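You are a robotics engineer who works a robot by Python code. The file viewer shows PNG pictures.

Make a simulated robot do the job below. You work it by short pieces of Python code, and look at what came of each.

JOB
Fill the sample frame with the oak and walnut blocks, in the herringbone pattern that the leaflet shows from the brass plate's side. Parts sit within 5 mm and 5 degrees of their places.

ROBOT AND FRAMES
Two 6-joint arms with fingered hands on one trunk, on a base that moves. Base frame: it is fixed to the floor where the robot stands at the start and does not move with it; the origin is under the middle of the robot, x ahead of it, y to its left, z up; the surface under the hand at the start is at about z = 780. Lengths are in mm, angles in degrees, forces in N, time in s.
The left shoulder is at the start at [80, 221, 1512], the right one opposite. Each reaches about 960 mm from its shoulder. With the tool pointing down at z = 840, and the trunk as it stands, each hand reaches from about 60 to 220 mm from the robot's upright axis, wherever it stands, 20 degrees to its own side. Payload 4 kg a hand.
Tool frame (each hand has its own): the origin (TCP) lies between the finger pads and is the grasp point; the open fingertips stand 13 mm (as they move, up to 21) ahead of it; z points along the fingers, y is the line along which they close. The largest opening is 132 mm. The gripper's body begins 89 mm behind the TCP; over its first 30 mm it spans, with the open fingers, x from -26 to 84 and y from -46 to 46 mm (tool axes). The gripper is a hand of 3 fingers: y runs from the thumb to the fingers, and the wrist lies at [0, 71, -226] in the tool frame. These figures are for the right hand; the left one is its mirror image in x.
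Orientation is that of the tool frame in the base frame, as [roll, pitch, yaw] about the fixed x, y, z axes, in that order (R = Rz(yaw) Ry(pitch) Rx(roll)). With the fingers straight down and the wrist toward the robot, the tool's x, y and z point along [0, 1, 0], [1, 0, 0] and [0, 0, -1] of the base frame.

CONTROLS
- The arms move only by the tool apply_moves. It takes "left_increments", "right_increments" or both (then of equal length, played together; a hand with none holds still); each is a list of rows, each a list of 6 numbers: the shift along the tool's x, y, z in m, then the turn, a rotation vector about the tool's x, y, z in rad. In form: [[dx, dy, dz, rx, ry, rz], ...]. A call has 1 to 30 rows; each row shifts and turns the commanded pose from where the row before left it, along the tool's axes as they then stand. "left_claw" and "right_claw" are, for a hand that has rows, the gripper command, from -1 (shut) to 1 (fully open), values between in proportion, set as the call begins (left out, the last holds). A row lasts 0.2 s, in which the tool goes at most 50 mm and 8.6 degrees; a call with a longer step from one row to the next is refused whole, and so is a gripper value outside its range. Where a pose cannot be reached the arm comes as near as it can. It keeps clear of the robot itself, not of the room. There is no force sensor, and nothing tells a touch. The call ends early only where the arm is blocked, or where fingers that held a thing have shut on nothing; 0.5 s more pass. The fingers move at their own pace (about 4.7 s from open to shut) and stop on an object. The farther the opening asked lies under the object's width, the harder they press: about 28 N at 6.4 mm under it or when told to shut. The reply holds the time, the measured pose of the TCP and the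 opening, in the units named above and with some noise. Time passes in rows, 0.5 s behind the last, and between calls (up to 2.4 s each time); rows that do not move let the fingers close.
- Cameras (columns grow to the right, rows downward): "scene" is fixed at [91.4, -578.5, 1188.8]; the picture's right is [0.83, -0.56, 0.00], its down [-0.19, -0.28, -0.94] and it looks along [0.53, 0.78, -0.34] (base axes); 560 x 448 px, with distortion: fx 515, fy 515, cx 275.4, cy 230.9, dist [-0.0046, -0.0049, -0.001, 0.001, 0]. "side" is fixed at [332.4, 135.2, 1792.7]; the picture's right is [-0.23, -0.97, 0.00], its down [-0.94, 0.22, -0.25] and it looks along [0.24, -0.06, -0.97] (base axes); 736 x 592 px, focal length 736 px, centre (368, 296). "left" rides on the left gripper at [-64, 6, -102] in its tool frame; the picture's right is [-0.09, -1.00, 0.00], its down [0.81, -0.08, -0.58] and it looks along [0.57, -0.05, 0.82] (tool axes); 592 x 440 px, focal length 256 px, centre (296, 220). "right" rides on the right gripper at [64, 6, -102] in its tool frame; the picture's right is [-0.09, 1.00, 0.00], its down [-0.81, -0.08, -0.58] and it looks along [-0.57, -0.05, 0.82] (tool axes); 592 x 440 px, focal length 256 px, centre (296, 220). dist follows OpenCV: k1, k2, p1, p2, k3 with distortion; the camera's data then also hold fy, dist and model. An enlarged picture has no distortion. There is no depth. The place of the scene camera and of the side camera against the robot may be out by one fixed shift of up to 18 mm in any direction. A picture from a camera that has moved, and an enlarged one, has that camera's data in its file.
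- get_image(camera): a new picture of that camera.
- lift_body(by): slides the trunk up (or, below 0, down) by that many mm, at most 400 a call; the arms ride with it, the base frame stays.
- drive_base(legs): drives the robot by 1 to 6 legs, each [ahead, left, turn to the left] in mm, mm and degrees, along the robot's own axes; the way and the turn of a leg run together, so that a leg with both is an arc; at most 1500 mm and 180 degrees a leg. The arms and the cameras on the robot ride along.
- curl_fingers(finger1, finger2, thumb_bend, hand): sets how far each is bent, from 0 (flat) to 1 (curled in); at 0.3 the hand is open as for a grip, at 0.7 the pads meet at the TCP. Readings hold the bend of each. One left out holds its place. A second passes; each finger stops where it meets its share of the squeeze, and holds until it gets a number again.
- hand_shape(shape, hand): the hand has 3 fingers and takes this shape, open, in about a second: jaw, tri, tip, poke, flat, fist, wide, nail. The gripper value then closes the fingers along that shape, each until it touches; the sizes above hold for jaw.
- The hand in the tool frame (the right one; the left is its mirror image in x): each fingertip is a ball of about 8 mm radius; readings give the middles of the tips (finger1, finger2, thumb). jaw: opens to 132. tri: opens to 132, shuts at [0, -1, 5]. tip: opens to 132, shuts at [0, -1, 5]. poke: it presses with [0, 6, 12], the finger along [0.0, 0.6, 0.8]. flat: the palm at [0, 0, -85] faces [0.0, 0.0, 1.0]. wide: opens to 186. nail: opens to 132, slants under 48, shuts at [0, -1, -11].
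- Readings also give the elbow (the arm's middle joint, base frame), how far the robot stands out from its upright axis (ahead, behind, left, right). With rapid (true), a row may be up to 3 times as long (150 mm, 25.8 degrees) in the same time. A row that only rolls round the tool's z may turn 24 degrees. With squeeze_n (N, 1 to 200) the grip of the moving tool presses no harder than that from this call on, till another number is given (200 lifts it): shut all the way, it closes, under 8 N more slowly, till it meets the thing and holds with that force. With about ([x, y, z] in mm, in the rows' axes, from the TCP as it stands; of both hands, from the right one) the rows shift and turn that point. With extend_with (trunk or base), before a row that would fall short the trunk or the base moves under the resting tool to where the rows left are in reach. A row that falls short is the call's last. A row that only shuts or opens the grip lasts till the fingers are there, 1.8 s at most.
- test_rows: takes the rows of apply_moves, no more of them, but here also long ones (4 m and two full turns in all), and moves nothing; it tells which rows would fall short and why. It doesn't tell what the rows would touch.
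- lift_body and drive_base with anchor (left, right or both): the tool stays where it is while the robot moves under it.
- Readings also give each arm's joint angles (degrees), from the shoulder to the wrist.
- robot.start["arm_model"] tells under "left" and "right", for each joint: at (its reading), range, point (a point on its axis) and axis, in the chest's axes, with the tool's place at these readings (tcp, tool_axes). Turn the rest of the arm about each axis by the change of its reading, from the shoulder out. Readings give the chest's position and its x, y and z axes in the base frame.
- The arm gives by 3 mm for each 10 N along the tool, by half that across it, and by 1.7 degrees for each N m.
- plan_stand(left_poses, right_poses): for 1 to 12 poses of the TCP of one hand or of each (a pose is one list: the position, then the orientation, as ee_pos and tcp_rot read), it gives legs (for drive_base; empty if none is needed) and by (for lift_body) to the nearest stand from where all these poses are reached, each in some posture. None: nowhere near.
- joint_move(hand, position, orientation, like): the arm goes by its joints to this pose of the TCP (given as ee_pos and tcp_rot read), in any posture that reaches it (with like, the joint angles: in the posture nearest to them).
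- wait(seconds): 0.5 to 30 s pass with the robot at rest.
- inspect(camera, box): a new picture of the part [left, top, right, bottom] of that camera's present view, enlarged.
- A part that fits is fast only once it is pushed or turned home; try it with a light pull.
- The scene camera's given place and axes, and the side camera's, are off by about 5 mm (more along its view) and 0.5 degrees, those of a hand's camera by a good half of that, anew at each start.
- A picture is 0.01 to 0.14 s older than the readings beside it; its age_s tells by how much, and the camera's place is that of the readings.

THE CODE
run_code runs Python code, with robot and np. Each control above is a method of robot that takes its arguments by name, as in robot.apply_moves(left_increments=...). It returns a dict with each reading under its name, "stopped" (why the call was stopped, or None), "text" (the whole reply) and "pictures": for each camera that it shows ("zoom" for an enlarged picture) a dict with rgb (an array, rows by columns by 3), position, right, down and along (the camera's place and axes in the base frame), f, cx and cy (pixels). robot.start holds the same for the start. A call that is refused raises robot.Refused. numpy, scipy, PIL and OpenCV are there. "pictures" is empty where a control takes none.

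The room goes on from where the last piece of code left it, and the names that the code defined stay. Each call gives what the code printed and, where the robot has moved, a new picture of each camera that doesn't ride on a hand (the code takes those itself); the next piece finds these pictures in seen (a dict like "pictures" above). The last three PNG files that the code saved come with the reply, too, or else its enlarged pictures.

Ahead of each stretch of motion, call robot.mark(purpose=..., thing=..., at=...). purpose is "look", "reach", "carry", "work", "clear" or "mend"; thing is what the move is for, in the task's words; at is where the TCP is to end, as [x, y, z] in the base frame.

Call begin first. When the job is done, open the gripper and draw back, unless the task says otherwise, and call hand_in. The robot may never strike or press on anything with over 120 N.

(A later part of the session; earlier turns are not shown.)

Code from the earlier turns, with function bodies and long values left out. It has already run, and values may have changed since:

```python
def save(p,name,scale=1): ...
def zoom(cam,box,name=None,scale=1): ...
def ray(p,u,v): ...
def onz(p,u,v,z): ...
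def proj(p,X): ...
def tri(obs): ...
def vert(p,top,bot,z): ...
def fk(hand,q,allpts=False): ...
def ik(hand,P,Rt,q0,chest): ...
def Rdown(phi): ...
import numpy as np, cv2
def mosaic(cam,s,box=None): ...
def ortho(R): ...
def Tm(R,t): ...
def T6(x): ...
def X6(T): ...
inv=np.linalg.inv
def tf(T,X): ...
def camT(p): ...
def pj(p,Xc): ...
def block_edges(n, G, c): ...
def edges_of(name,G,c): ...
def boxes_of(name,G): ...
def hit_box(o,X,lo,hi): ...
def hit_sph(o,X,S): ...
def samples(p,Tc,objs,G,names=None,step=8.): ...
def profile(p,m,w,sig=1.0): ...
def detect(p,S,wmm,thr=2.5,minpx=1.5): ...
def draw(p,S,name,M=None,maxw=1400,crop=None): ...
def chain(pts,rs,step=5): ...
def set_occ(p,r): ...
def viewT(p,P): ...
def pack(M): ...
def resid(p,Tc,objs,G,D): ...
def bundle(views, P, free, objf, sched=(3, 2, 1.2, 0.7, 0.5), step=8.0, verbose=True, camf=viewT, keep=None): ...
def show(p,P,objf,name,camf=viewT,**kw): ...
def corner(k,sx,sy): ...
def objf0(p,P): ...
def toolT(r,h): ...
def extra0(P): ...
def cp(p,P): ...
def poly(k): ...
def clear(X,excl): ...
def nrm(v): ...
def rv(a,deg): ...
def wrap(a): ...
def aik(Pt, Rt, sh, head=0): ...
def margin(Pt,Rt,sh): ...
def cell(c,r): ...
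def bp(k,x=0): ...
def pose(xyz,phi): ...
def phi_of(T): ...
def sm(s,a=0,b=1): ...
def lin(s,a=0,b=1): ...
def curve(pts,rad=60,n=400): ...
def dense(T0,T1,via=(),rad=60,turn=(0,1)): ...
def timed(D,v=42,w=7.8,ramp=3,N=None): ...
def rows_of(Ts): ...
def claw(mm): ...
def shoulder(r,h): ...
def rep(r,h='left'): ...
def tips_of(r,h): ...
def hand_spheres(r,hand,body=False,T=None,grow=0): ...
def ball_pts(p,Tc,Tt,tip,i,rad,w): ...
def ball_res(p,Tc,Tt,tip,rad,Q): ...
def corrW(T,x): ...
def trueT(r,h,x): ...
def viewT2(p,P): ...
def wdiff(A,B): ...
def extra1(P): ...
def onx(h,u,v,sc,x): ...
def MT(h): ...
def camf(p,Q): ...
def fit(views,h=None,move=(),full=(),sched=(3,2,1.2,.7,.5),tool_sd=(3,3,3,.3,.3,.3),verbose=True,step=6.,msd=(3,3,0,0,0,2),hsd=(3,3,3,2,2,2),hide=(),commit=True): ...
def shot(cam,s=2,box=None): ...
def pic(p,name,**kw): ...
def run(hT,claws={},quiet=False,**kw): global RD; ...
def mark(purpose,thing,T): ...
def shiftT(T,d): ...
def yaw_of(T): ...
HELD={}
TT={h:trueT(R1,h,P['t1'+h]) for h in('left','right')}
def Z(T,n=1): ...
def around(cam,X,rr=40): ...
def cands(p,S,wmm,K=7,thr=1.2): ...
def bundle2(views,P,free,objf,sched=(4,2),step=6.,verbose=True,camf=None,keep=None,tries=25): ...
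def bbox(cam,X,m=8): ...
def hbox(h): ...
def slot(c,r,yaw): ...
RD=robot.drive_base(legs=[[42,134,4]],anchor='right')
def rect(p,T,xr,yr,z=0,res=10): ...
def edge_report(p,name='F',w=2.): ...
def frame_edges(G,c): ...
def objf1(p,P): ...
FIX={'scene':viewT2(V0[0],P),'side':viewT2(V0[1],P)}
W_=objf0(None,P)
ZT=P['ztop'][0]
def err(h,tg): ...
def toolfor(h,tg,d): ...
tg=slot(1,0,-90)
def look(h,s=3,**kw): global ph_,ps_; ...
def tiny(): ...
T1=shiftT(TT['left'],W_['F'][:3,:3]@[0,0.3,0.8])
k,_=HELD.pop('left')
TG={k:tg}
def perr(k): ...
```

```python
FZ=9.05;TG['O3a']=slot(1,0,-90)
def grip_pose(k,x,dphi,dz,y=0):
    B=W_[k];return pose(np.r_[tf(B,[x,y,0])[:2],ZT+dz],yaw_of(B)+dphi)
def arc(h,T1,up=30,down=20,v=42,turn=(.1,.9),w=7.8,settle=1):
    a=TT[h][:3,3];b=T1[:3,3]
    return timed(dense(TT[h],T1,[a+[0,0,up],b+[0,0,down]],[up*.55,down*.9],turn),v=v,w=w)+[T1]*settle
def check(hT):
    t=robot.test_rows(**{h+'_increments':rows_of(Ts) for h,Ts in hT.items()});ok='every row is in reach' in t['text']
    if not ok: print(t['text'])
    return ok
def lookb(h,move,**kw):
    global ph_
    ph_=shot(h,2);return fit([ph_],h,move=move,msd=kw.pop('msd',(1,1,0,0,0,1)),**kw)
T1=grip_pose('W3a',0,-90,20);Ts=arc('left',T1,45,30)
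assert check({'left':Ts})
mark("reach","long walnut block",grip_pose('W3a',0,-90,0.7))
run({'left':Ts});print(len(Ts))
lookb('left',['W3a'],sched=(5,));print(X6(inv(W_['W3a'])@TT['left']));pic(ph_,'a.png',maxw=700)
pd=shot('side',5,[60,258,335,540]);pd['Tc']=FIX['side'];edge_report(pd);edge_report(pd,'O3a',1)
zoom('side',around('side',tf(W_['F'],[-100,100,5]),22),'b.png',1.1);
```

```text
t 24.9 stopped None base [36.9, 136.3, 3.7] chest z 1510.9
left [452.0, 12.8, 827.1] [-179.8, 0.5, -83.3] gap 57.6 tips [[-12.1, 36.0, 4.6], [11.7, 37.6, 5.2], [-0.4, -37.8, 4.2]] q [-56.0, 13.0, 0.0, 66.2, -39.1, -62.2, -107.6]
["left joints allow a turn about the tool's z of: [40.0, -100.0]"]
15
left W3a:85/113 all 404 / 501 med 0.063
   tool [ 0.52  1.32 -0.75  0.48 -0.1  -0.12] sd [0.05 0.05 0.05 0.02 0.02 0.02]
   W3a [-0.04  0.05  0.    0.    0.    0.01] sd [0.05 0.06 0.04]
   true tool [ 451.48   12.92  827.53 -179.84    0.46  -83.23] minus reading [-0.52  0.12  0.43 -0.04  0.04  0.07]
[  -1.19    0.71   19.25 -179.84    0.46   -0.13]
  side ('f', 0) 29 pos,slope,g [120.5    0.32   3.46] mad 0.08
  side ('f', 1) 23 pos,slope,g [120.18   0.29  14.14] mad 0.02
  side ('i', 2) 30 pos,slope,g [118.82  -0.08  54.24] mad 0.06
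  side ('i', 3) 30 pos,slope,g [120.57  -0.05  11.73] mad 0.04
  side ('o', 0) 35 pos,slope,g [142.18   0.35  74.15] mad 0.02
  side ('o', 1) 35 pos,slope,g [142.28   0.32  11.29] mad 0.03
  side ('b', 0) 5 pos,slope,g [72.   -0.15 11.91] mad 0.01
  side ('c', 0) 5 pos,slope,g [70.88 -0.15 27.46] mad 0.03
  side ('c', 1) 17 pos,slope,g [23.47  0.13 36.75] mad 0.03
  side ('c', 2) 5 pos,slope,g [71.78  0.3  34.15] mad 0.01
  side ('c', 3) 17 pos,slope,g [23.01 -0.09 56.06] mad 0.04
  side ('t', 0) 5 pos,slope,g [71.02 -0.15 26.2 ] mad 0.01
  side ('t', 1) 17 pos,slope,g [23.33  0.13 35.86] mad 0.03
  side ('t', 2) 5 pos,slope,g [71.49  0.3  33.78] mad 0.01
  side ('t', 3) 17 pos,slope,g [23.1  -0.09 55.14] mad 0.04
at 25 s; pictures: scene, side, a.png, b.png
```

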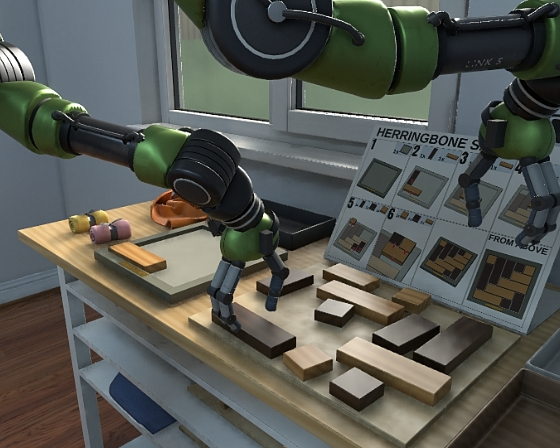

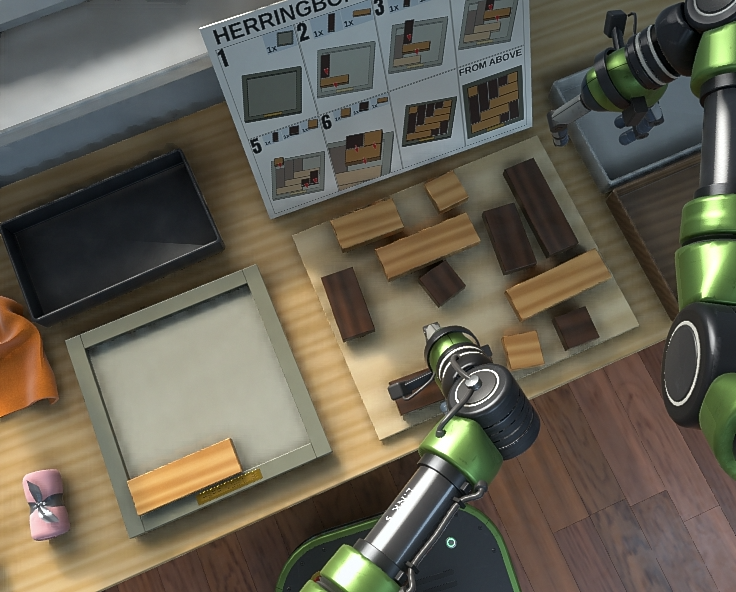

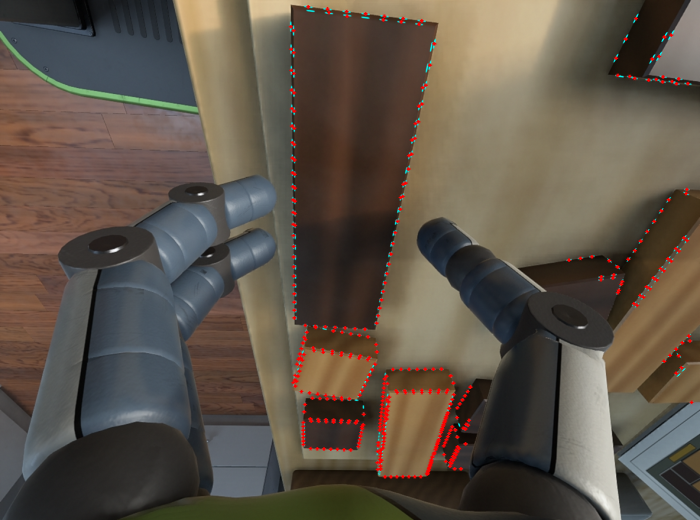

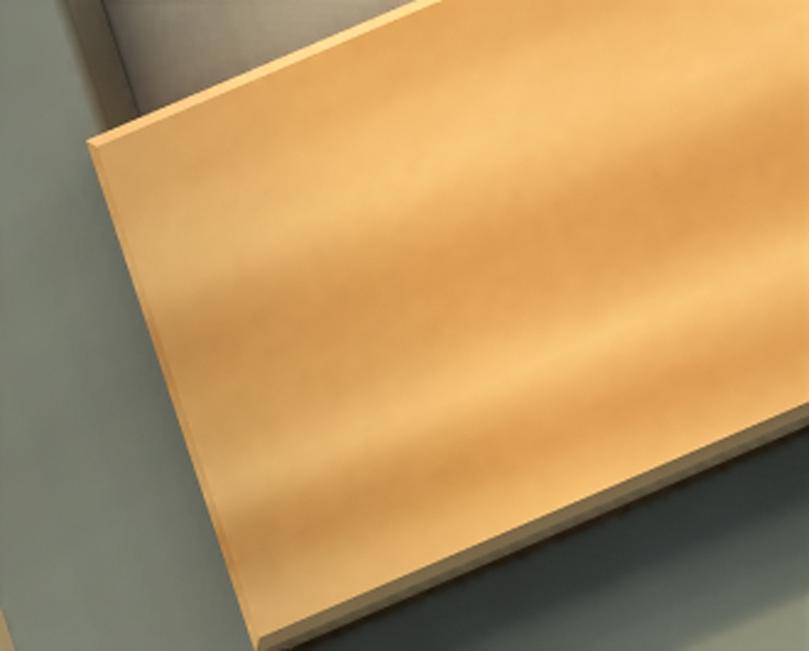

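```python
def close(h,k,n=14,move=()):
    global ph_,ps_
    run({h:Z(TT[h])},{h:0},squeeze_n=n)
    HELD[h]=(k,inv(TT[h])@W_.pop(k))
    ph_=shot(h,3,[100,0,490,440]);ps_=shot('scene',4,bbox('scene',hbox(h)))
    fit([ph_,ps_],h,move=move);print('in hand',X6(HELD[h][1]))
T1=grip_pose('W3a',0,-90,0.7)
run({'left':timed(dense(TT['left'],T1),v=10,ramp=1.5)},quiet=True)
lookb('left',[]);print(X6(inv(W_['W3a'])@TT['left']),RD['t'])
close('left','W3a');pic(ph_,'a.png',maxw=700)
```

```text
left  all 341 / 424 med 0.055
   tool [-0.59 -1.17 -0.95 -0.08 -0.11  0.39] sd [0.02 0.05 0.05 0.01 0.02 0.01]
   true tool [ 450.33   10.49  808.03 -179.9    -0.1   -82.71] minus reading [ 0.23  1.19  0.53 -0.01  0.1  -0.01]
[   1.09   -0.72   -0.25 -179.9    -0.1     0.39] 26.0
t 27.5 stopped None base [36.9, 136.3, 3.7] chest z 1510.9
left [450.1, 9.6, 807.1] [-179.8, 0.0, -82.7] gap 43.4 tips [[-12.0, 29.7, 5.2], [12.3, 28.6, 5.7], [0.1, -30.1, 3.5]] q [-56.2, 14.2, 0.0, 60.9, -40.5, -59.2, -103.9]
["left joints allow a turn about the tool's z of: [40.0, -80.0]"]
left  all 315 / 349 med 0.035
scene  all 79 / 84 med 0.039
   tool [ 0.01  0.28 -0.45  0.01  0.   -0.03] sd [0.06 0.08 0.07 0.02 0.03 0.02]
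   held [ 0.18 -0.9   0.74  0.48 -0.11  0.01] sd [0.07 0.02 0.07 0.11 0.06 0.03]
   true tool [ 450.34   10.77  807.59 -179.9    -0.09  -82.73] minus reading [ 0.24  1.17  0.49 -0.1   0.09 -0.03]
in hand [  -0.9     0.18   -0.99 -179.62    0.02    0.38]
at 28 s; pictures: scene, side, a.png
```

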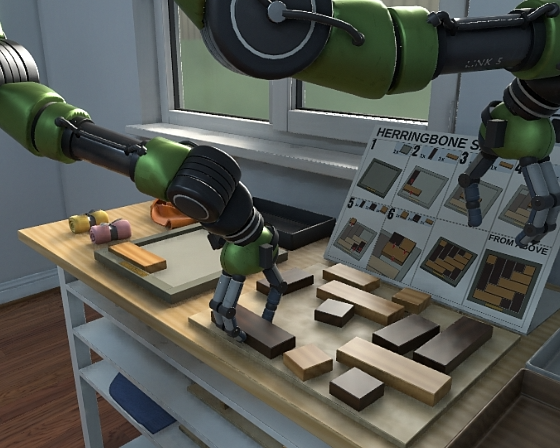

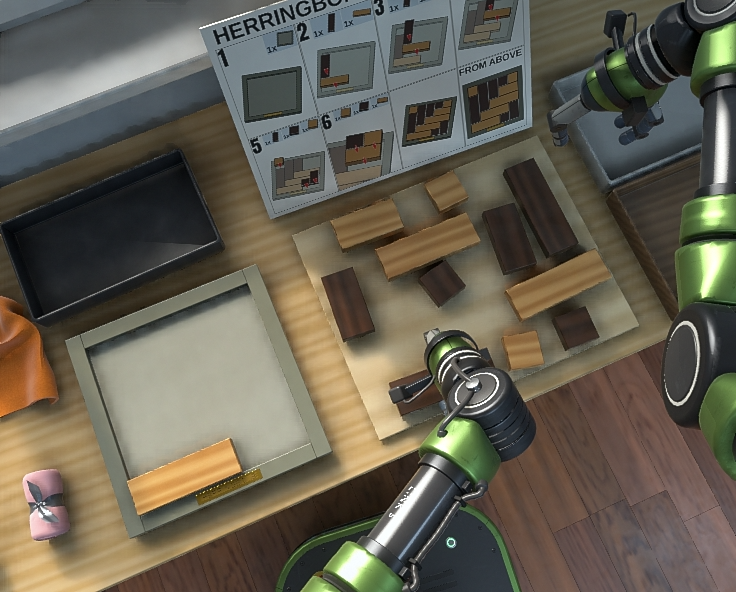

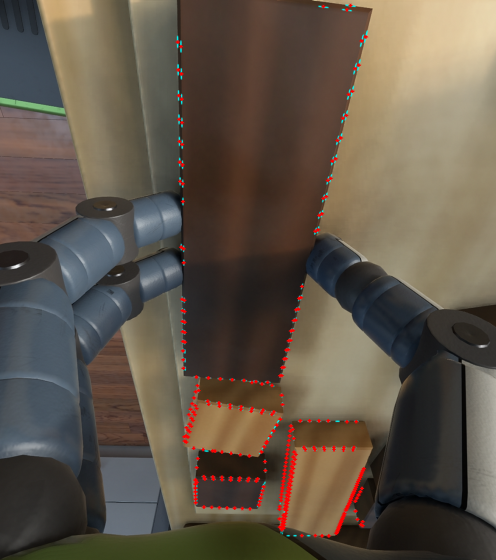

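```python
tg=slot(0,2,0);T1=toolfor('left',tg,[6,-5,14]);Ts=arc('left',T1,55,40,turn=(.08,.92))
assert check({'left':Ts});mark("carry","long walnut block",toolfor('left',tg,[0,0,5]))
run({'left':Ts});print(len(Ts))
look('left',sched=(5,));print('err',err('left',tg));pic(ph_,'a.png',maxw=700)
RD=robot.wait(seconds=0.8);rep(RD)
look('left');print('err',err('left',tg))
```

```text
t 31.6 stopped None base [36.9, 136.3, 3.7] chest z 1512.5
left [502.9, 433.6, 825.0] [179.4, -0.1, 10.3] gap 43.4 tips [[-12.0, 29.7, 5.2], [12.3, 28.6, 5.7], [0.1, -30.1, 3.5]] q [-2.7, 6.1, 0.0, 75.0, -38.7, -88.9, -77.1]
["left joints allow a turn about the tool's z of: [80.0, -70.0]"]
20
left F:48/50 all 127 / 132 med 0.029
scene F:176/178 all 398 / 417 med 0.031
   tool [ 1.97 -1.36  1.12 -0.28 -0.14 -0.03] sd [0.11 0.13 0.12 0.06 0.05 0.04]
   F [-0.03 -0.01  0.    0.    0.   -0.03] sd [0.03 0.05 0.02]
   held [-0.    0.01  0.15  0.11 -0.17 -0.01] sd [0.09 0.03 0.08 0.1  0.06 0.03]
   true tool [501.88 434.69 825.24 179.32  -0.07  10.32] minus reading [-1.02  1.09  0.24 -0.08  0.02  0.02]
err [ 7.7  -6.66 15.27 -0.19 -0.26 -0.04]
t 32.4 stopped None base [36.9, 136.3, 3.7] chest z 1512.5
left [502.9, 433.5, 825.0] [179.4, -0.1, 10.3] gap 43.4 tips [[-12.0, 29.7, 5.2], [12.3, 28.6, 5.7], [0.1, -30.1, 3.5]] q [-2.8, 6.1, 0.0, 75.1, -38.8, -88.9, -77.1]
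left F:48/51 all 128 / 133 med 0.031
scene F:176/178 all 398 / 417 med 0.032
   tool [-0.07 -0.09 -0.02 -0.01 -0.   -0.05] sd [0.11 0.13 0.12 0.06 0.05 0.04]
   F [-0. -0.  0.  0.  0. -0.] sd [0.03 0.05 0.02]
   held [ 0.   -0.   -0.    0.02 -0.01  0.  ] sd [0.08 0.02 0.08 0.1  0.06 0.03]
   true tool [501.81 434.6  825.22 179.31  -0.07  10.27] minus reading [-1.09  1.1   0.22 -0.09  0.01 -0.03]
err [ 7.62 -6.74 15.25 -0.17 -0.27 -0.08]
at 32 s; pictures: scene, side, a.png
```

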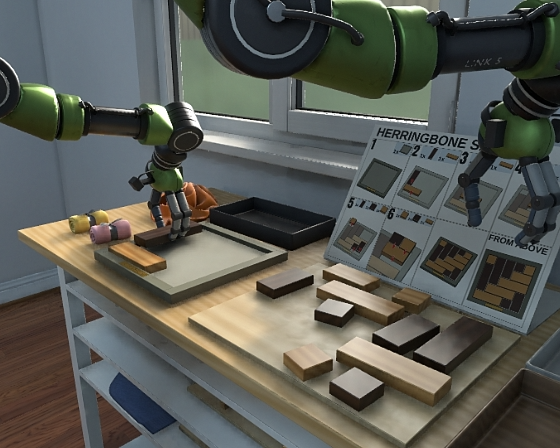

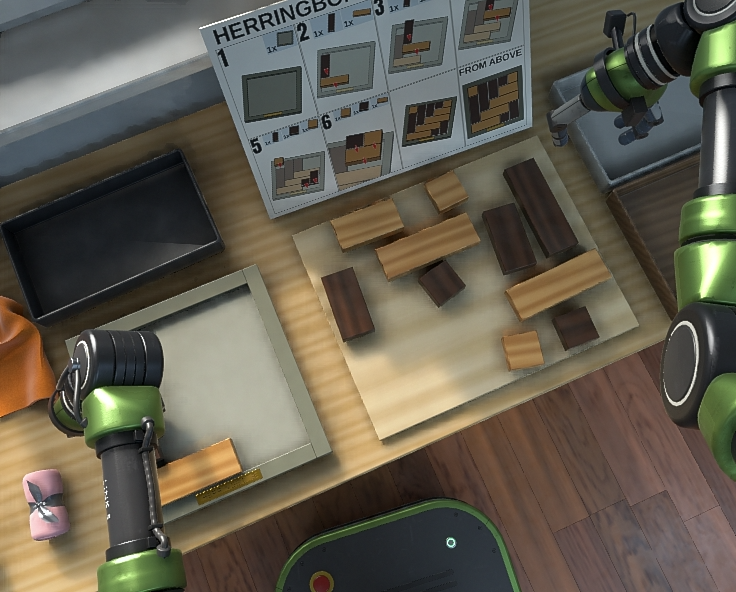

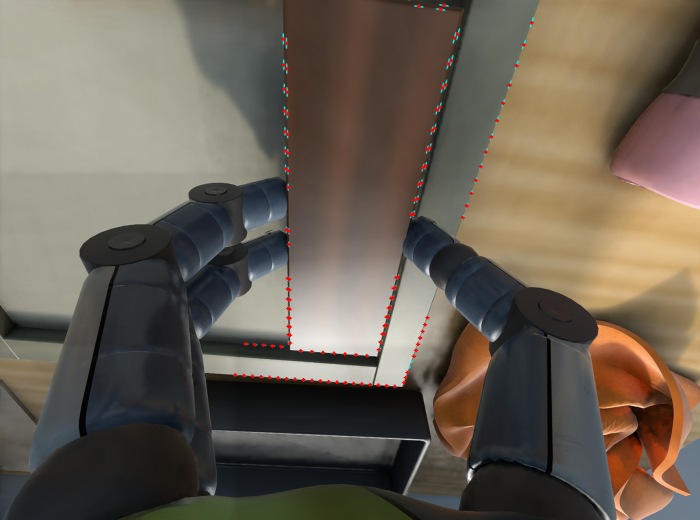

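```python
def nudge(h,tg,d,v=6,rot=True,via=(),**kw):
    T1=toolfor(h,tg,d)
    if not rot: T1=shiftT(TT[h],W_['F'][:3,:3]@(np.array(d,float)-err(h,tg)[:3]))
    run({h:timed(dense(TT[h],T1,via,3),v=v,ramp=1.5)+[T1]},quiet=True)
    Q=look(h,verbose=False,**kw);print('t',RD['t'],'aim',d,'err',err(h,tg),'move err',Q['tool'],'slip',Q['held'],'F',Q['F'][[0,1,5]],'q',RD[h+'_joint angles'])
    return err(h,tg)
e=nudge('left',tg,[1.6,-1.4,7.8],via=[toolfor('left',tg,[3,-2.8,8.8])[:3,3]])
e=nudge('left',tg,[-0.5,0.35,6.5]);tiny()
```

```text
t 33.6 aim [1.6, -1.4, 7.8] err [ 1.74  0.84  6.75  0.27  0.22 -0.05] move err [-0.27  2.31 -1.01  0.17  0.23 -0.07] slip [-0.   -0.09 -0.05  0.06  0.02  0.02] F [0.   0.   0.01] q [-2.0, 5.7, 0.0, 74.0, -39.2, -87.7, -77.0]
t 34.4 aim [-0.5, 0.35, 6.5] err [-0.59  0.37  6.87 -0.03 -0.13 -0.04] move err [-0.04 -0.01  0.39 -0.02 -0.06  0.  ] slip [-0.04  0.02 -0.02 -0.   -0.07 -0.04] F [-0.    0.01  0.  ] q [-2.0, 5.1, 0.0, 74.8, -38.9, -87.6, -77.0]
at 34 s; pictures: scene, side, a.png
```

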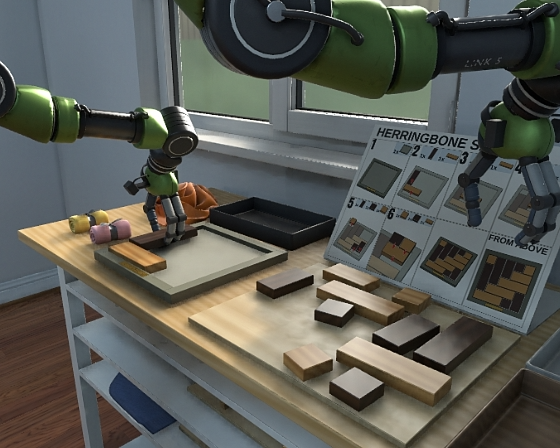

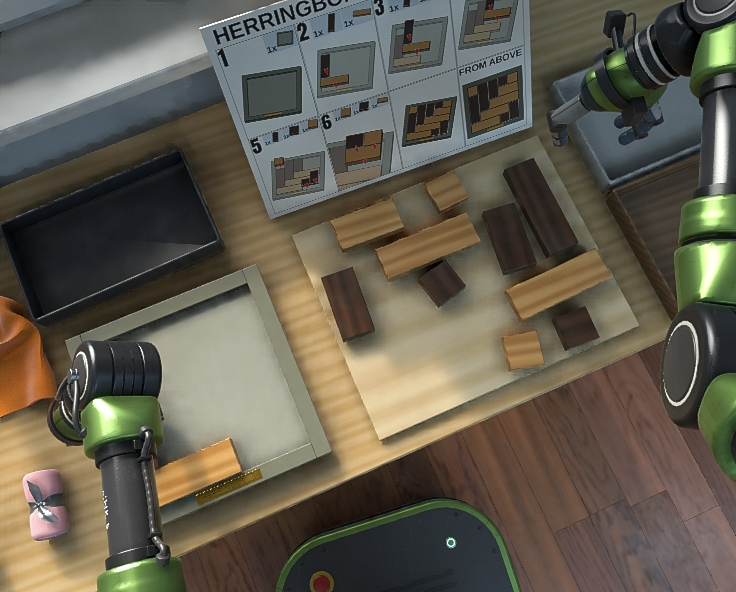

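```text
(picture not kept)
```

```python
def release(h,tg,thing,mm=58,move=('F',)):
    mark("clear",thing,TT[h])
    run({h:Z(TT[h])},{h:mm},quiet=True)
    k,_=HELD.pop(h);W_[k]=tg.copy();TG[k]=tg
    look(h,full=[k],move=list(move));print('placed',k,perr(k),'gap',RD[h+'_finger_gap'],'t',RD['t'])
release('left',tg,"long walnut block");pic(ps_,'a.png',maxw=900)
# plan the next: right hand to the far long walnut block, left hand aside
for k_,T in [('pick',grip_pose('W3b',38,-90,-2)),('place',pose(tf(slot(1,3,0),[38,0,-2]),280)),('hover',pose(tf(slot(1,3,0),[38,0,40]),280))]:
    s=shoulder(RD,'right');zs=[z for z in range(1100,1590,5) if margin(T[:3,3],T[:3,:3],np.r_[s[:2],z])[0]>0];print(k_,zs[0],zs[-1])
print([clear(tf(W_['W3b'],[x,33+5,0]),['W3b']) for x in (30,34,38,42)])
```

```text
left F:65/68 W3a:104/104 all 170 / 173 med 0.027
scene F:179/182 W3a:55/74 all 385 / 415 med 0.030
   tool [ 0.19 -0.18  0.34  0.    0.   -0.02] sd [0.08 0.1  0.1  0.06 0.05 0.04]
   F [-0.    0.01  0.    0.    0.   -0.  ] sd [0.03 0.05 0.02]
   W3a [-0.45  0.49  0.    0.02 -0.03 -0.08] sd [0.07 0.1  0.05 0.08 0.03 0.05]
   true tool [492.71 440.07 817.25 179.4    0.12  10.32] minus reading [ 0.61  0.07  0.85  0.01 -0.08 -0.08]
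placed W3a [-0.36  0.56  0.    0.02 -0.04 -0.08] gap 57.1 t 35.5
pick 1275 1410
place 1100 1380
hover 1100 1420
[(9.9, 'W2b'), (13.9, 'W2b'), (17.8, 'W2b'), (21.8, 'W2b')]
at 36 s; pictures: scene, side, a.png
```

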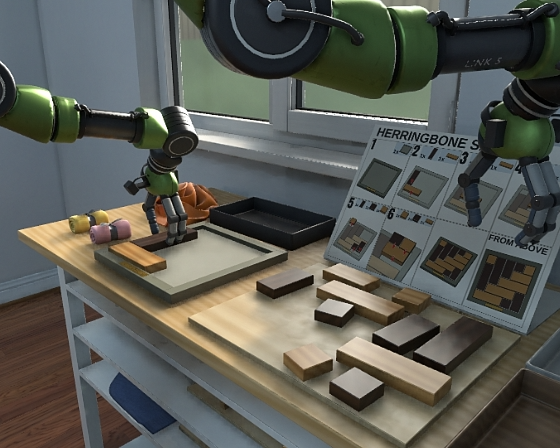

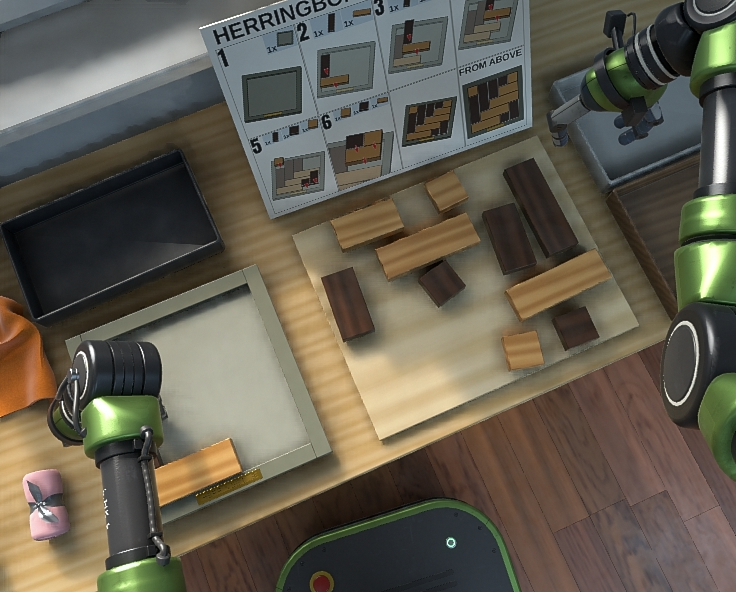

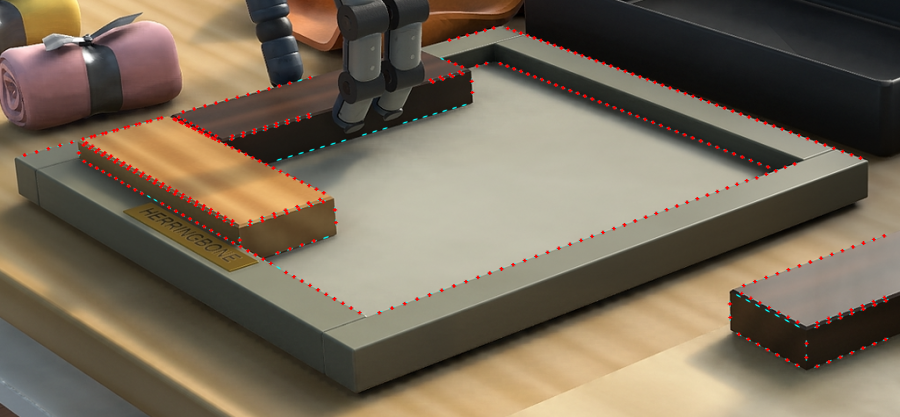

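```python
T1=pose([395,465,1020],232);Ts=timed(dense(TT['left'],T1,[TT['left'][:3,3]+[0,0,50]],30,(.12,1.)))
assert check({'left':Ts});mark("clear","long walnut block",T1);run({'left':Ts})
mark("reach","long walnut block",grip_pose('W3b',37,-90,-2))
RD=robot.lift_body(by=-140);rep(RD,'both')
for h in TT: TT[h]=toolT(RD,h)
lookb('right',['W3b'],sched=(5,));pic(ph_,'a.png',maxw=700)
```

```text
t 37.9 stopped None base [36.9, 136.3, 3.7] chest z 1511.6
left [396.1, 462.8, 1019.1] [-179.7, -0.2, -38.0] gap 57.0 tips [[-11.9, 36.6, 5.0], [11.4, 36.2, 4.9], [0.2, -38.6, 4.0]] q [7.1, -17.6, 0.0, 131.1, -25.3, -81.6, -142.3]
["left joints allow a turn about the tool's z of: [20.0, -50.0]"]
t 40.0 stopped None base [36.9, 136.3, 3.7] chest z 1372.6
left [396.7, 462.5, 880.7] [-179.8, 0.0, -38.0] gap 57.0 tips [[-11.9, 36.6, 5.0], [11.4, 36.2, 4.9], [0.2, -38.6, 4.0]] q [7.0, -17.4, 0.0, 131.3, -25.4, -82.1, -142.4]
right [682.9, -219.8, 842.3] [179.9, 0.0, -4.1] gap 61.2 tips [[12.4, 39.5, 4.7], [-11.8, 39.3, 5.5], [-0.1, -40.2, 3.8]] q [24.8, 33.6, 0.0, 60.9, 39.4, -104.1, 79.7]
right W3b:121/127 all 452 / 493 med 0.047
   tool [ 0.66  0.2  -0.39  0.08 -0.02 -0.03] sd [0.04 0.07 0.05 0.02 0.02 0.02]
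   W3b [ 0.02  0.03  0.    0.    0.   -0.01] sd [0.05 0.05 0.03]
   true tool [ 683.56 -219.6   841.91  179.99   -0.01   -4.13] minus reading [ 0.66  0.2  -0.39  0.08 -0.02 -0.03]
at 40 s; pictures: scene, side, a.png
```

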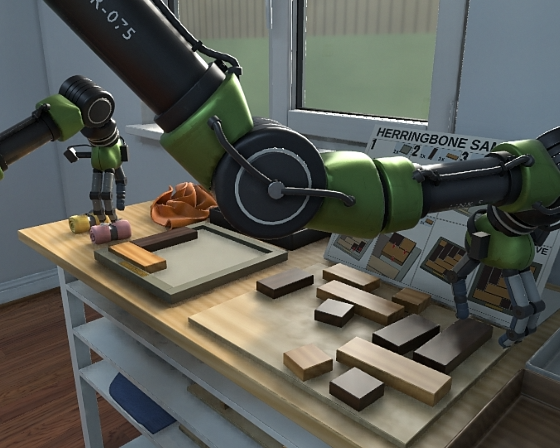

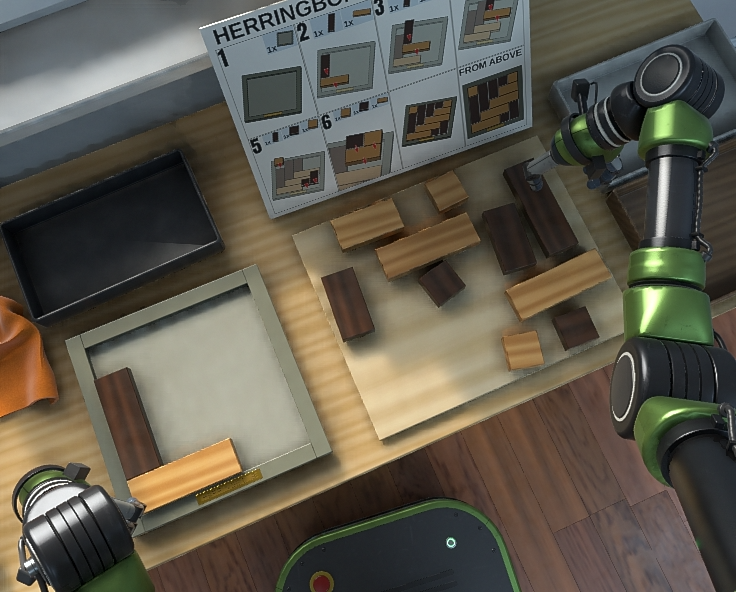

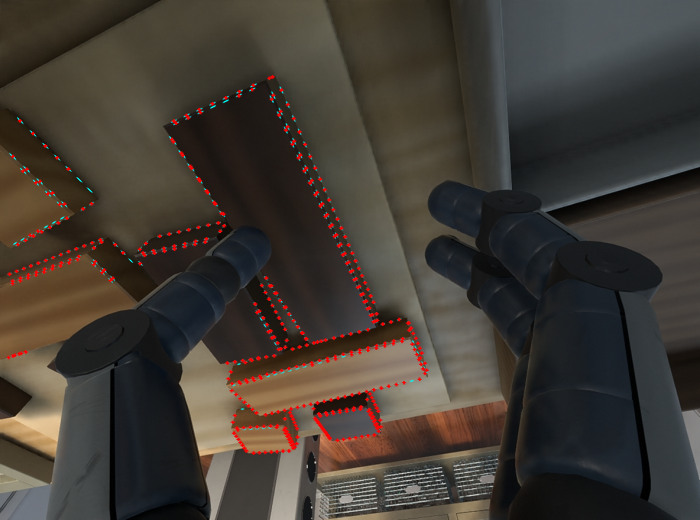

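```python
T1=grip_pose('W3b',37,-90,-2.2);Ts=timed(dense(TT['right'],T1,[T1[:3,3]+[0,0,33]],14,(0,.7)),v=16,w=5,ramp=2)
assert check({'right':Ts});run({'right':Ts},{'right':58})
lookb('right',[]);print(X6(inv(W_['W3b'])@TT['right']))
close('right','W3b',22);pic(ph_,'a.png',maxw=700)
```

```text
t 41.8 stopped None base [36.9, 136.3, 3.7] chest z 1373.0
right [700.6, -181.7, 805.2] [-179.9, 0.3, 10.5] gap 58.5 tips [[11.5, 36.8, 5.0], [-12.1, 37.0, 5.0], [-0.2, -37.5, 4.3]] q [20.1, 39.9, 0.0, 43.5, 35.9, -101.7, 64.9]
["right joints allow a turn about the tool's z of: [100.0, -30.0]"]
right  all 376 / 412 med 0.034
   tool [-0.93 -0.09 -1.4   0.02  0.3   0.01] sd [0.04 0.02 0.04 0.02 0.01 0.01]
   true tool [ 700.26 -181.43  804.69 -179.93    0.29   10.48] minus reading [-0.34  0.27 -0.51 -0.02 -0.02 -0.02]
[  36.07    0.08   -3.6  -179.93    0.29    0.01]
t 43.2 stopped None base [36.9, 136.3, 3.7] chest z 1373.0
right [700.7, -181.8, 805.0] [-179.9, 0.2, 10.5] gap 43.6 tips [[11.8, 29.0, 5.0], [-11.8, 29.8, 5.2], [-0.2, -29.4, 3.4]] q [20.1, 39.8, 0.0, 43.6, 35.9, -101.6, 64.9]
["right joints allow a turn about the tool's z of: [100.0, -30.0]"]
right  all 317 / 330 med 0.020
scene  all 182 / 191 med 0.033
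   tool [ 0.01 -0.07 -0.35 -0.01 -0.04 -0.04] sd [0.06 0.04 0.07 0.03 0.02 0.01]
   held [-0.12 -1.04  0.75  0.93  0.07 -0.09] sd [0.05 0.02 0.05 0.1  0.04 0.03]
   true tool [ 700.27 -181.5   804.34 -179.94    0.25   10.44] minus reading [-0.43  0.3  -0.66 -0.05  0.04 -0.06]
in hand [ -36.21    1.12   -4.17 -179.15    0.22    0.1 ]
at 43 s; pictures: scene, side, a.png
```

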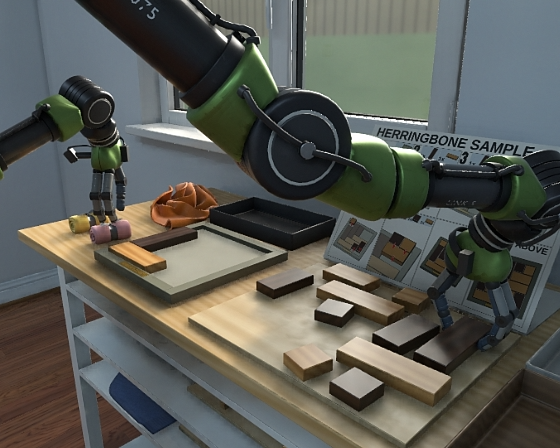

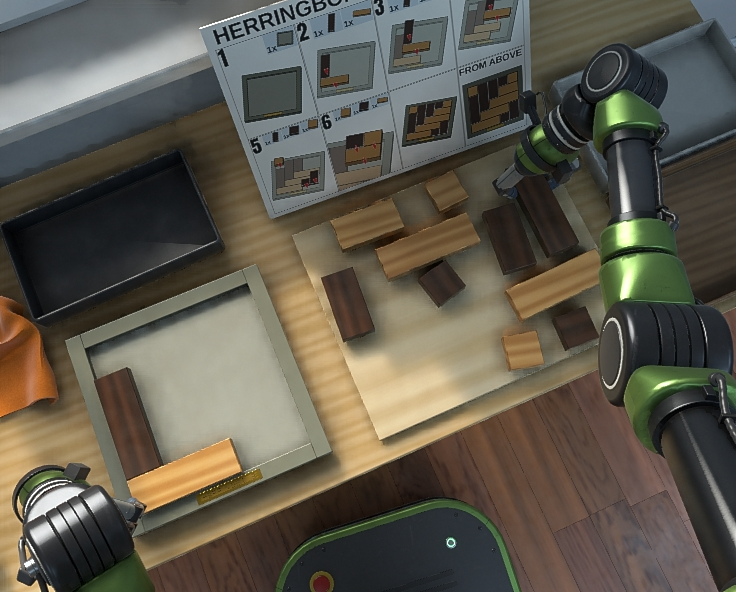

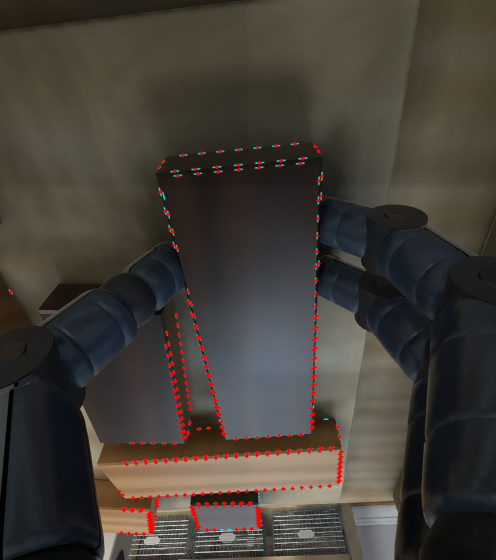

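```python
tg=slot(1,3,0);T1=toolfor('right',tg,[-3,-7,20]);Ts=arc('right',T1,55,35)
assert check({'right':Ts});mark("carry","long walnut block",toolfor('right',tg,[0,0,0]))
run({'right':Ts});print(len(Ts))
look('right',sched=(5,));print('err',err('right',tg));pic(ph_,'a.png',maxw=700)
```

```text
t 48.4 stopped None base [36.9, 136.3, 3.7] chest z 1373.1
right [579.3, 399.4, 827.3] [179.3, -0.1, 10.1] gap 43.6 tips [[11.8, 29.0, 5.0], [-11.8, 29.8, 5.2], [-0.2, -29.4, 3.4]] q [-38.3, 41.7, 0.0, 44.3, 35.7, -67.0, 113.2]
["right joints allow a turn about the tool's z of: [40.0, -20.0]"]
21
right F:125/135 all 383 / 421 med 0.048
scene F:145/152 all 423 / 452 med 0.035
   tool [-2.66  0.21  1.17  0.09 -0.19 -0.08] sd [0.04 0.05 0.05 0.02 0.01 0.02]
   F [ 0.06 -0.05  0.    0.    0.    0.02] sd [0.03 0.04 0.02]
   held [-0.17  0.   -0.66  0.23 -1.02 -0.  ] sd [0.04 0.02 0.04 0.08 0.04 0.03]
   true tool [578.92 400.75 827.96 179.2    0.01   9.95] minus reading [-0.38  1.35  0.66 -0.12  0.09 -0.15]
err [-5.77 -6.29 20.38  0.28 -1.22 -0.08]
at 48 s; pictures: scene, side, a.png
```

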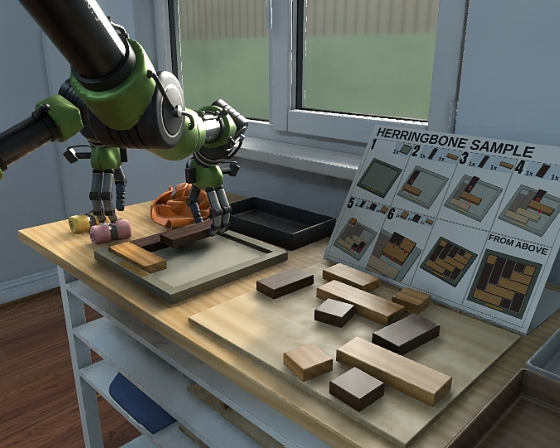

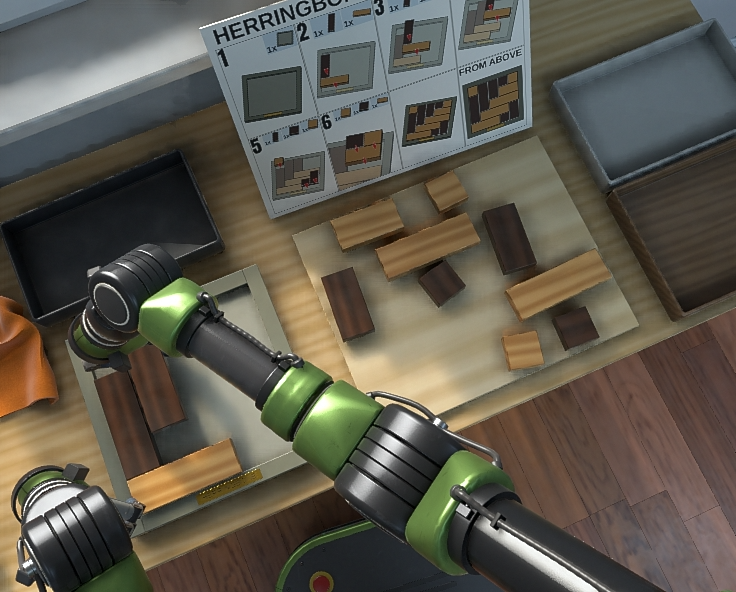

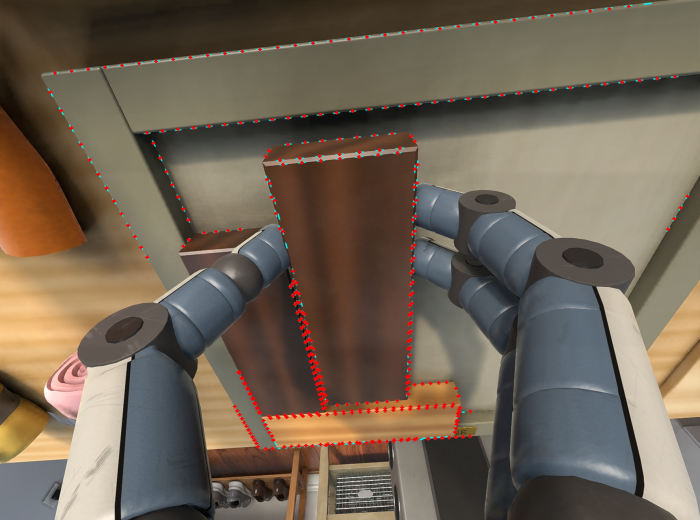

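```python
e=nudge('right',tg,[-1.2,-3.5,12])
if abs(e[1]+3.5)<2.5 and abs(e[0]+1.2)<2.5:
    e=nudge('right',tg,[-0.8,-1.3,2.0],via=[toolfor('right',tg,[-1,e[1]*.6-.7,10])[:3,3]])
tiny()
```

```text
t 49.4 aim [-1.2, -3.5, 12] err [-0.28 -3.03 10.98 -0.53 -0.34 -0.14] move err [ 0.92 -0.06 -0.68 -0.06 -0.2  -0.13] slip [ 0.03  0.61 -0.22 -0.43 -0.15 -0.01] F [-0.01  0.01 -0.01] q [-38.1, 45.7, 0.0, 35.3, 37.0, -64.0, 110.6]
t 50.4 aim [-0.8, -1.3, 2.0] err [ 0.78 -0.68  2.61 -0.24 -0.03 -0.06] move err [ 1.52  0.87  0.57 -0.22  0.01 -0.13] slip [-0.07 -0.07  0.   -0.03 -0.08  0.07] F [ 0.03 -0.02 -0.01] q [-38.1, 48.3, 0.0, 28.8, 38.7, -61.1, 107.9]
at 50 s; pictures: scene, side, a.png
```

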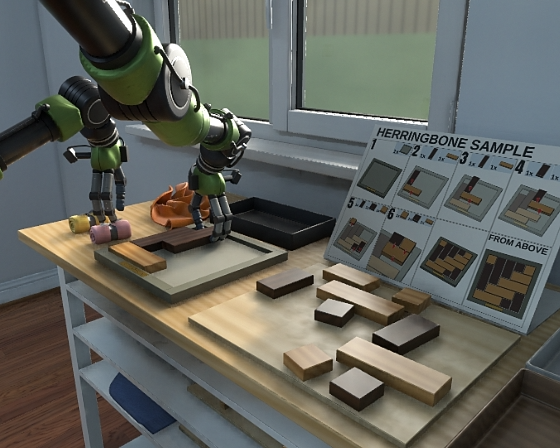

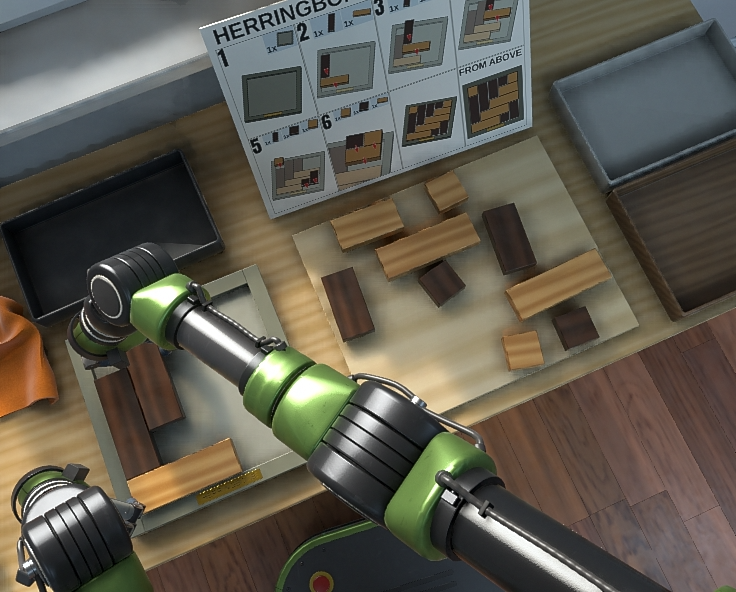

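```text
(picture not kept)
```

```python
e=nudge('right',tg,[0.2,0.0,0.8],rot=False);tiny()
```

```text
t 51.6 aim [0.2, 0.0, 0.8] err [ 0.3   0.77  0.53 -0.42 -0.   -0.11] move err [-0.08  0.68 -0.18 -0.   -0.05 -0.  ] slip [ 0.07  0.08 -0.06 -0.17  0.07 -0.05] F [0.01 0.01 0.  ] q [-38.2, 48.5, 0.0, 28.0, 38.8, -60.5, 107.6]
at 52 s; pictures: scene, side, a.png
```

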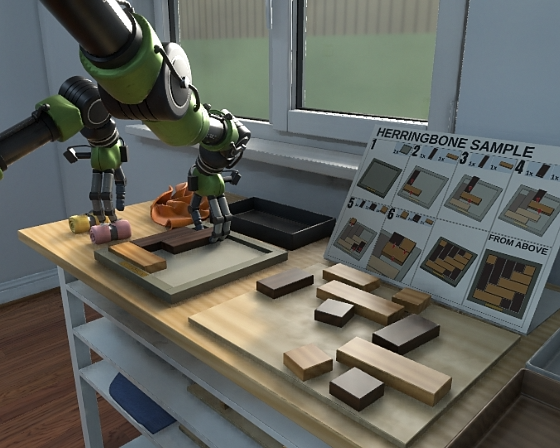

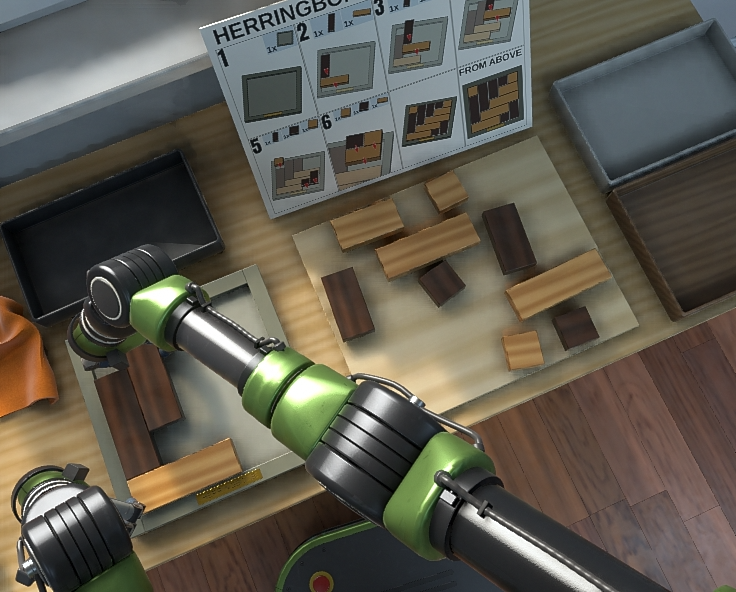

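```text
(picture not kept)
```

```python
e=nudge('right',tg,[0.3,0.15,0.55],rot=False)
if abs(e[1]-.15)<.4:
    release('right',tg,"long walnut block",move=('F','W3a','O3a'));print([(k,perr(k)) for k in TG])
tiny()
```

```text
t 52.1 aim [0.3, 0.15, 0.55] err [ 0.26  0.56  0.48 -0.4  -0.01 -0.15] move err [-0.07  0.38 -0.04  0.01 -0.01 -0.05] slip [-0.03 -0.   -0.03  0.01  0.    0.01] F [-0.02 -0.01 -0.01] q [-38.2, 48.5, 0.0, 28.0, 38.8, -60.6, 107.6]
at 52 s; pictures: scene, side, a.png
```

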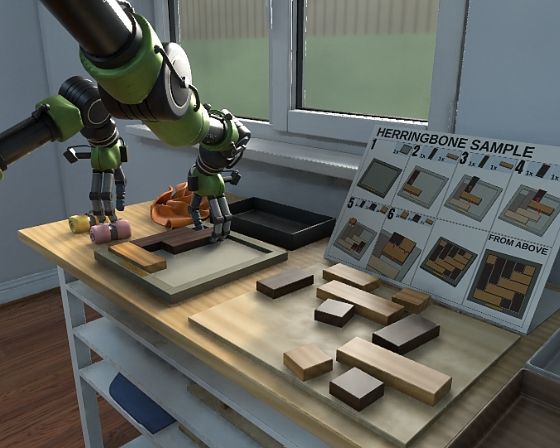

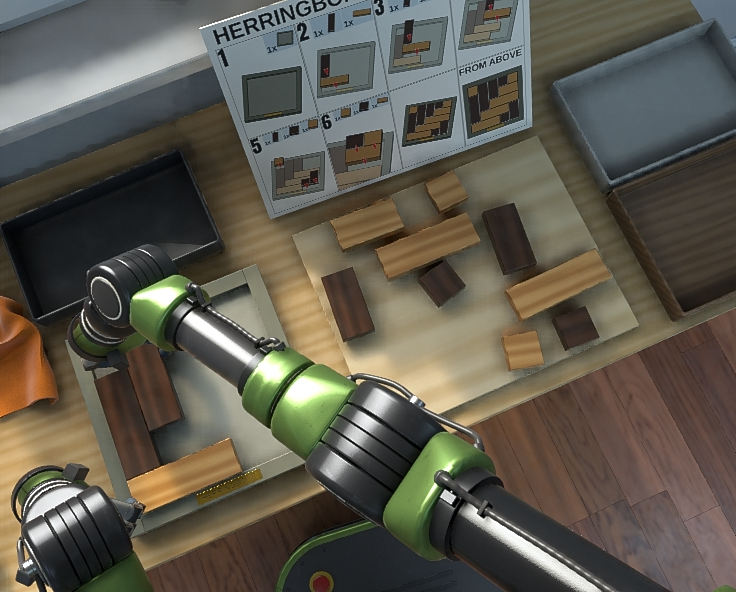

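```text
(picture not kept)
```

```python
release('right',tg,"long walnut block",move=('F','W3a','O3a'));print([(k,perr(k)) for k in TG]);pic(ph_,'a.png',maxw=700)
o=W_;BL=[k for k in W_ if k!='F' and k not in TG];B=W_['O3b']
for k in ('W1a','O1a','O2','W2b'): print(k,tf(inv(B),np.c_[poly(k),np.full(4,ZT)])[:,:2].round(1).tolist())
s=shoulder(RD,'left')
for k_,T in [('pick',grip_pose('O3b',47,-90,-2)),('pre',grip_pose('O3b',36,-72,-2)),('place',pose(tf(slot(3,1,0),[0,0,-2]),190)),('O3c',grip_pose('O3c',47,-90,-2))]:
    zs=[z for z in range(1100,1590,5) if margin(T[:3,3],T[:3,:3],np.r_[s[:2],z])[0]>0];print(k_,zs[:1],zs[-1:])
```

```text
right F:61/69 O3a:103/106 W3a:88/88 W3b:111/115 all 363 / 378 med 0.026
scene F:134/136 O3a:99/99 W3a:73/77 W3b:76/91 all 435 / 463 med 0.032
   tool [-0.03 -0.36 -0.32  0.    0.07  0.02] sd [0.05 0.07 0.07 0.02 0.02 0.03]
   F [-0.01 -0.02  0.    0.    0.    0.01] sd [0.03 0.04 0.02]
   W3a [-0.   -0.02  0.    0.    0.   -0.04] sd [0.06 0.04 0.03]
   O3a [-0.04  0.29  0.    0.    0.    0.05] sd [0.03 0.06 0.03]
   W3b [ 0.13  0.39  0.08  0.01 -0.04 -0.17] sd [0.05 0.07 0.04 0.06 0.04 0.04]
   true tool [583.67 407.5  807.18 179.16   1.45   9.88] minus reading [-0.93  1.5   0.48 -0.03 -0.06 -0.12]
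placed W3b [ 0.19  0.36  0.08  0.   -0.04 -0.17] gap 57.2 t 53.3
[('O3a', array([-0.48,  0.67, -0.01, -0.05,  0.03,  0.01])), ('W3a', array([-0.36,  0.54,  0.  ,  0.02, -0.04, -0.12])), ('W3b', array([ 0.19,  0.36,  0.08,  0.  , -0.04, -0.17]))]
W1a [[13.5, -29.5], [-32.6, -40.2], [-21.9, -86.4], [24.3, -75.7]]
O1a [[81.5, 90.7], [34.2, 87.2], [37.8, 39.9], [85.0, 43.4]]
O2 [[-17.3, 86.2], [-112.6, 90.1], [-114.5, 42.7], [-19.2, 38.8]]
W2b [[94.2, 14.5], [83.4, -80.3], [130.5, -85.7], [141.3, 9.1]]
pick [1100] [1335]
pre [1100] [1310]
place [1105] [1585]
O3c [] []
at 53 s; pictures: scene, side, a.png
```

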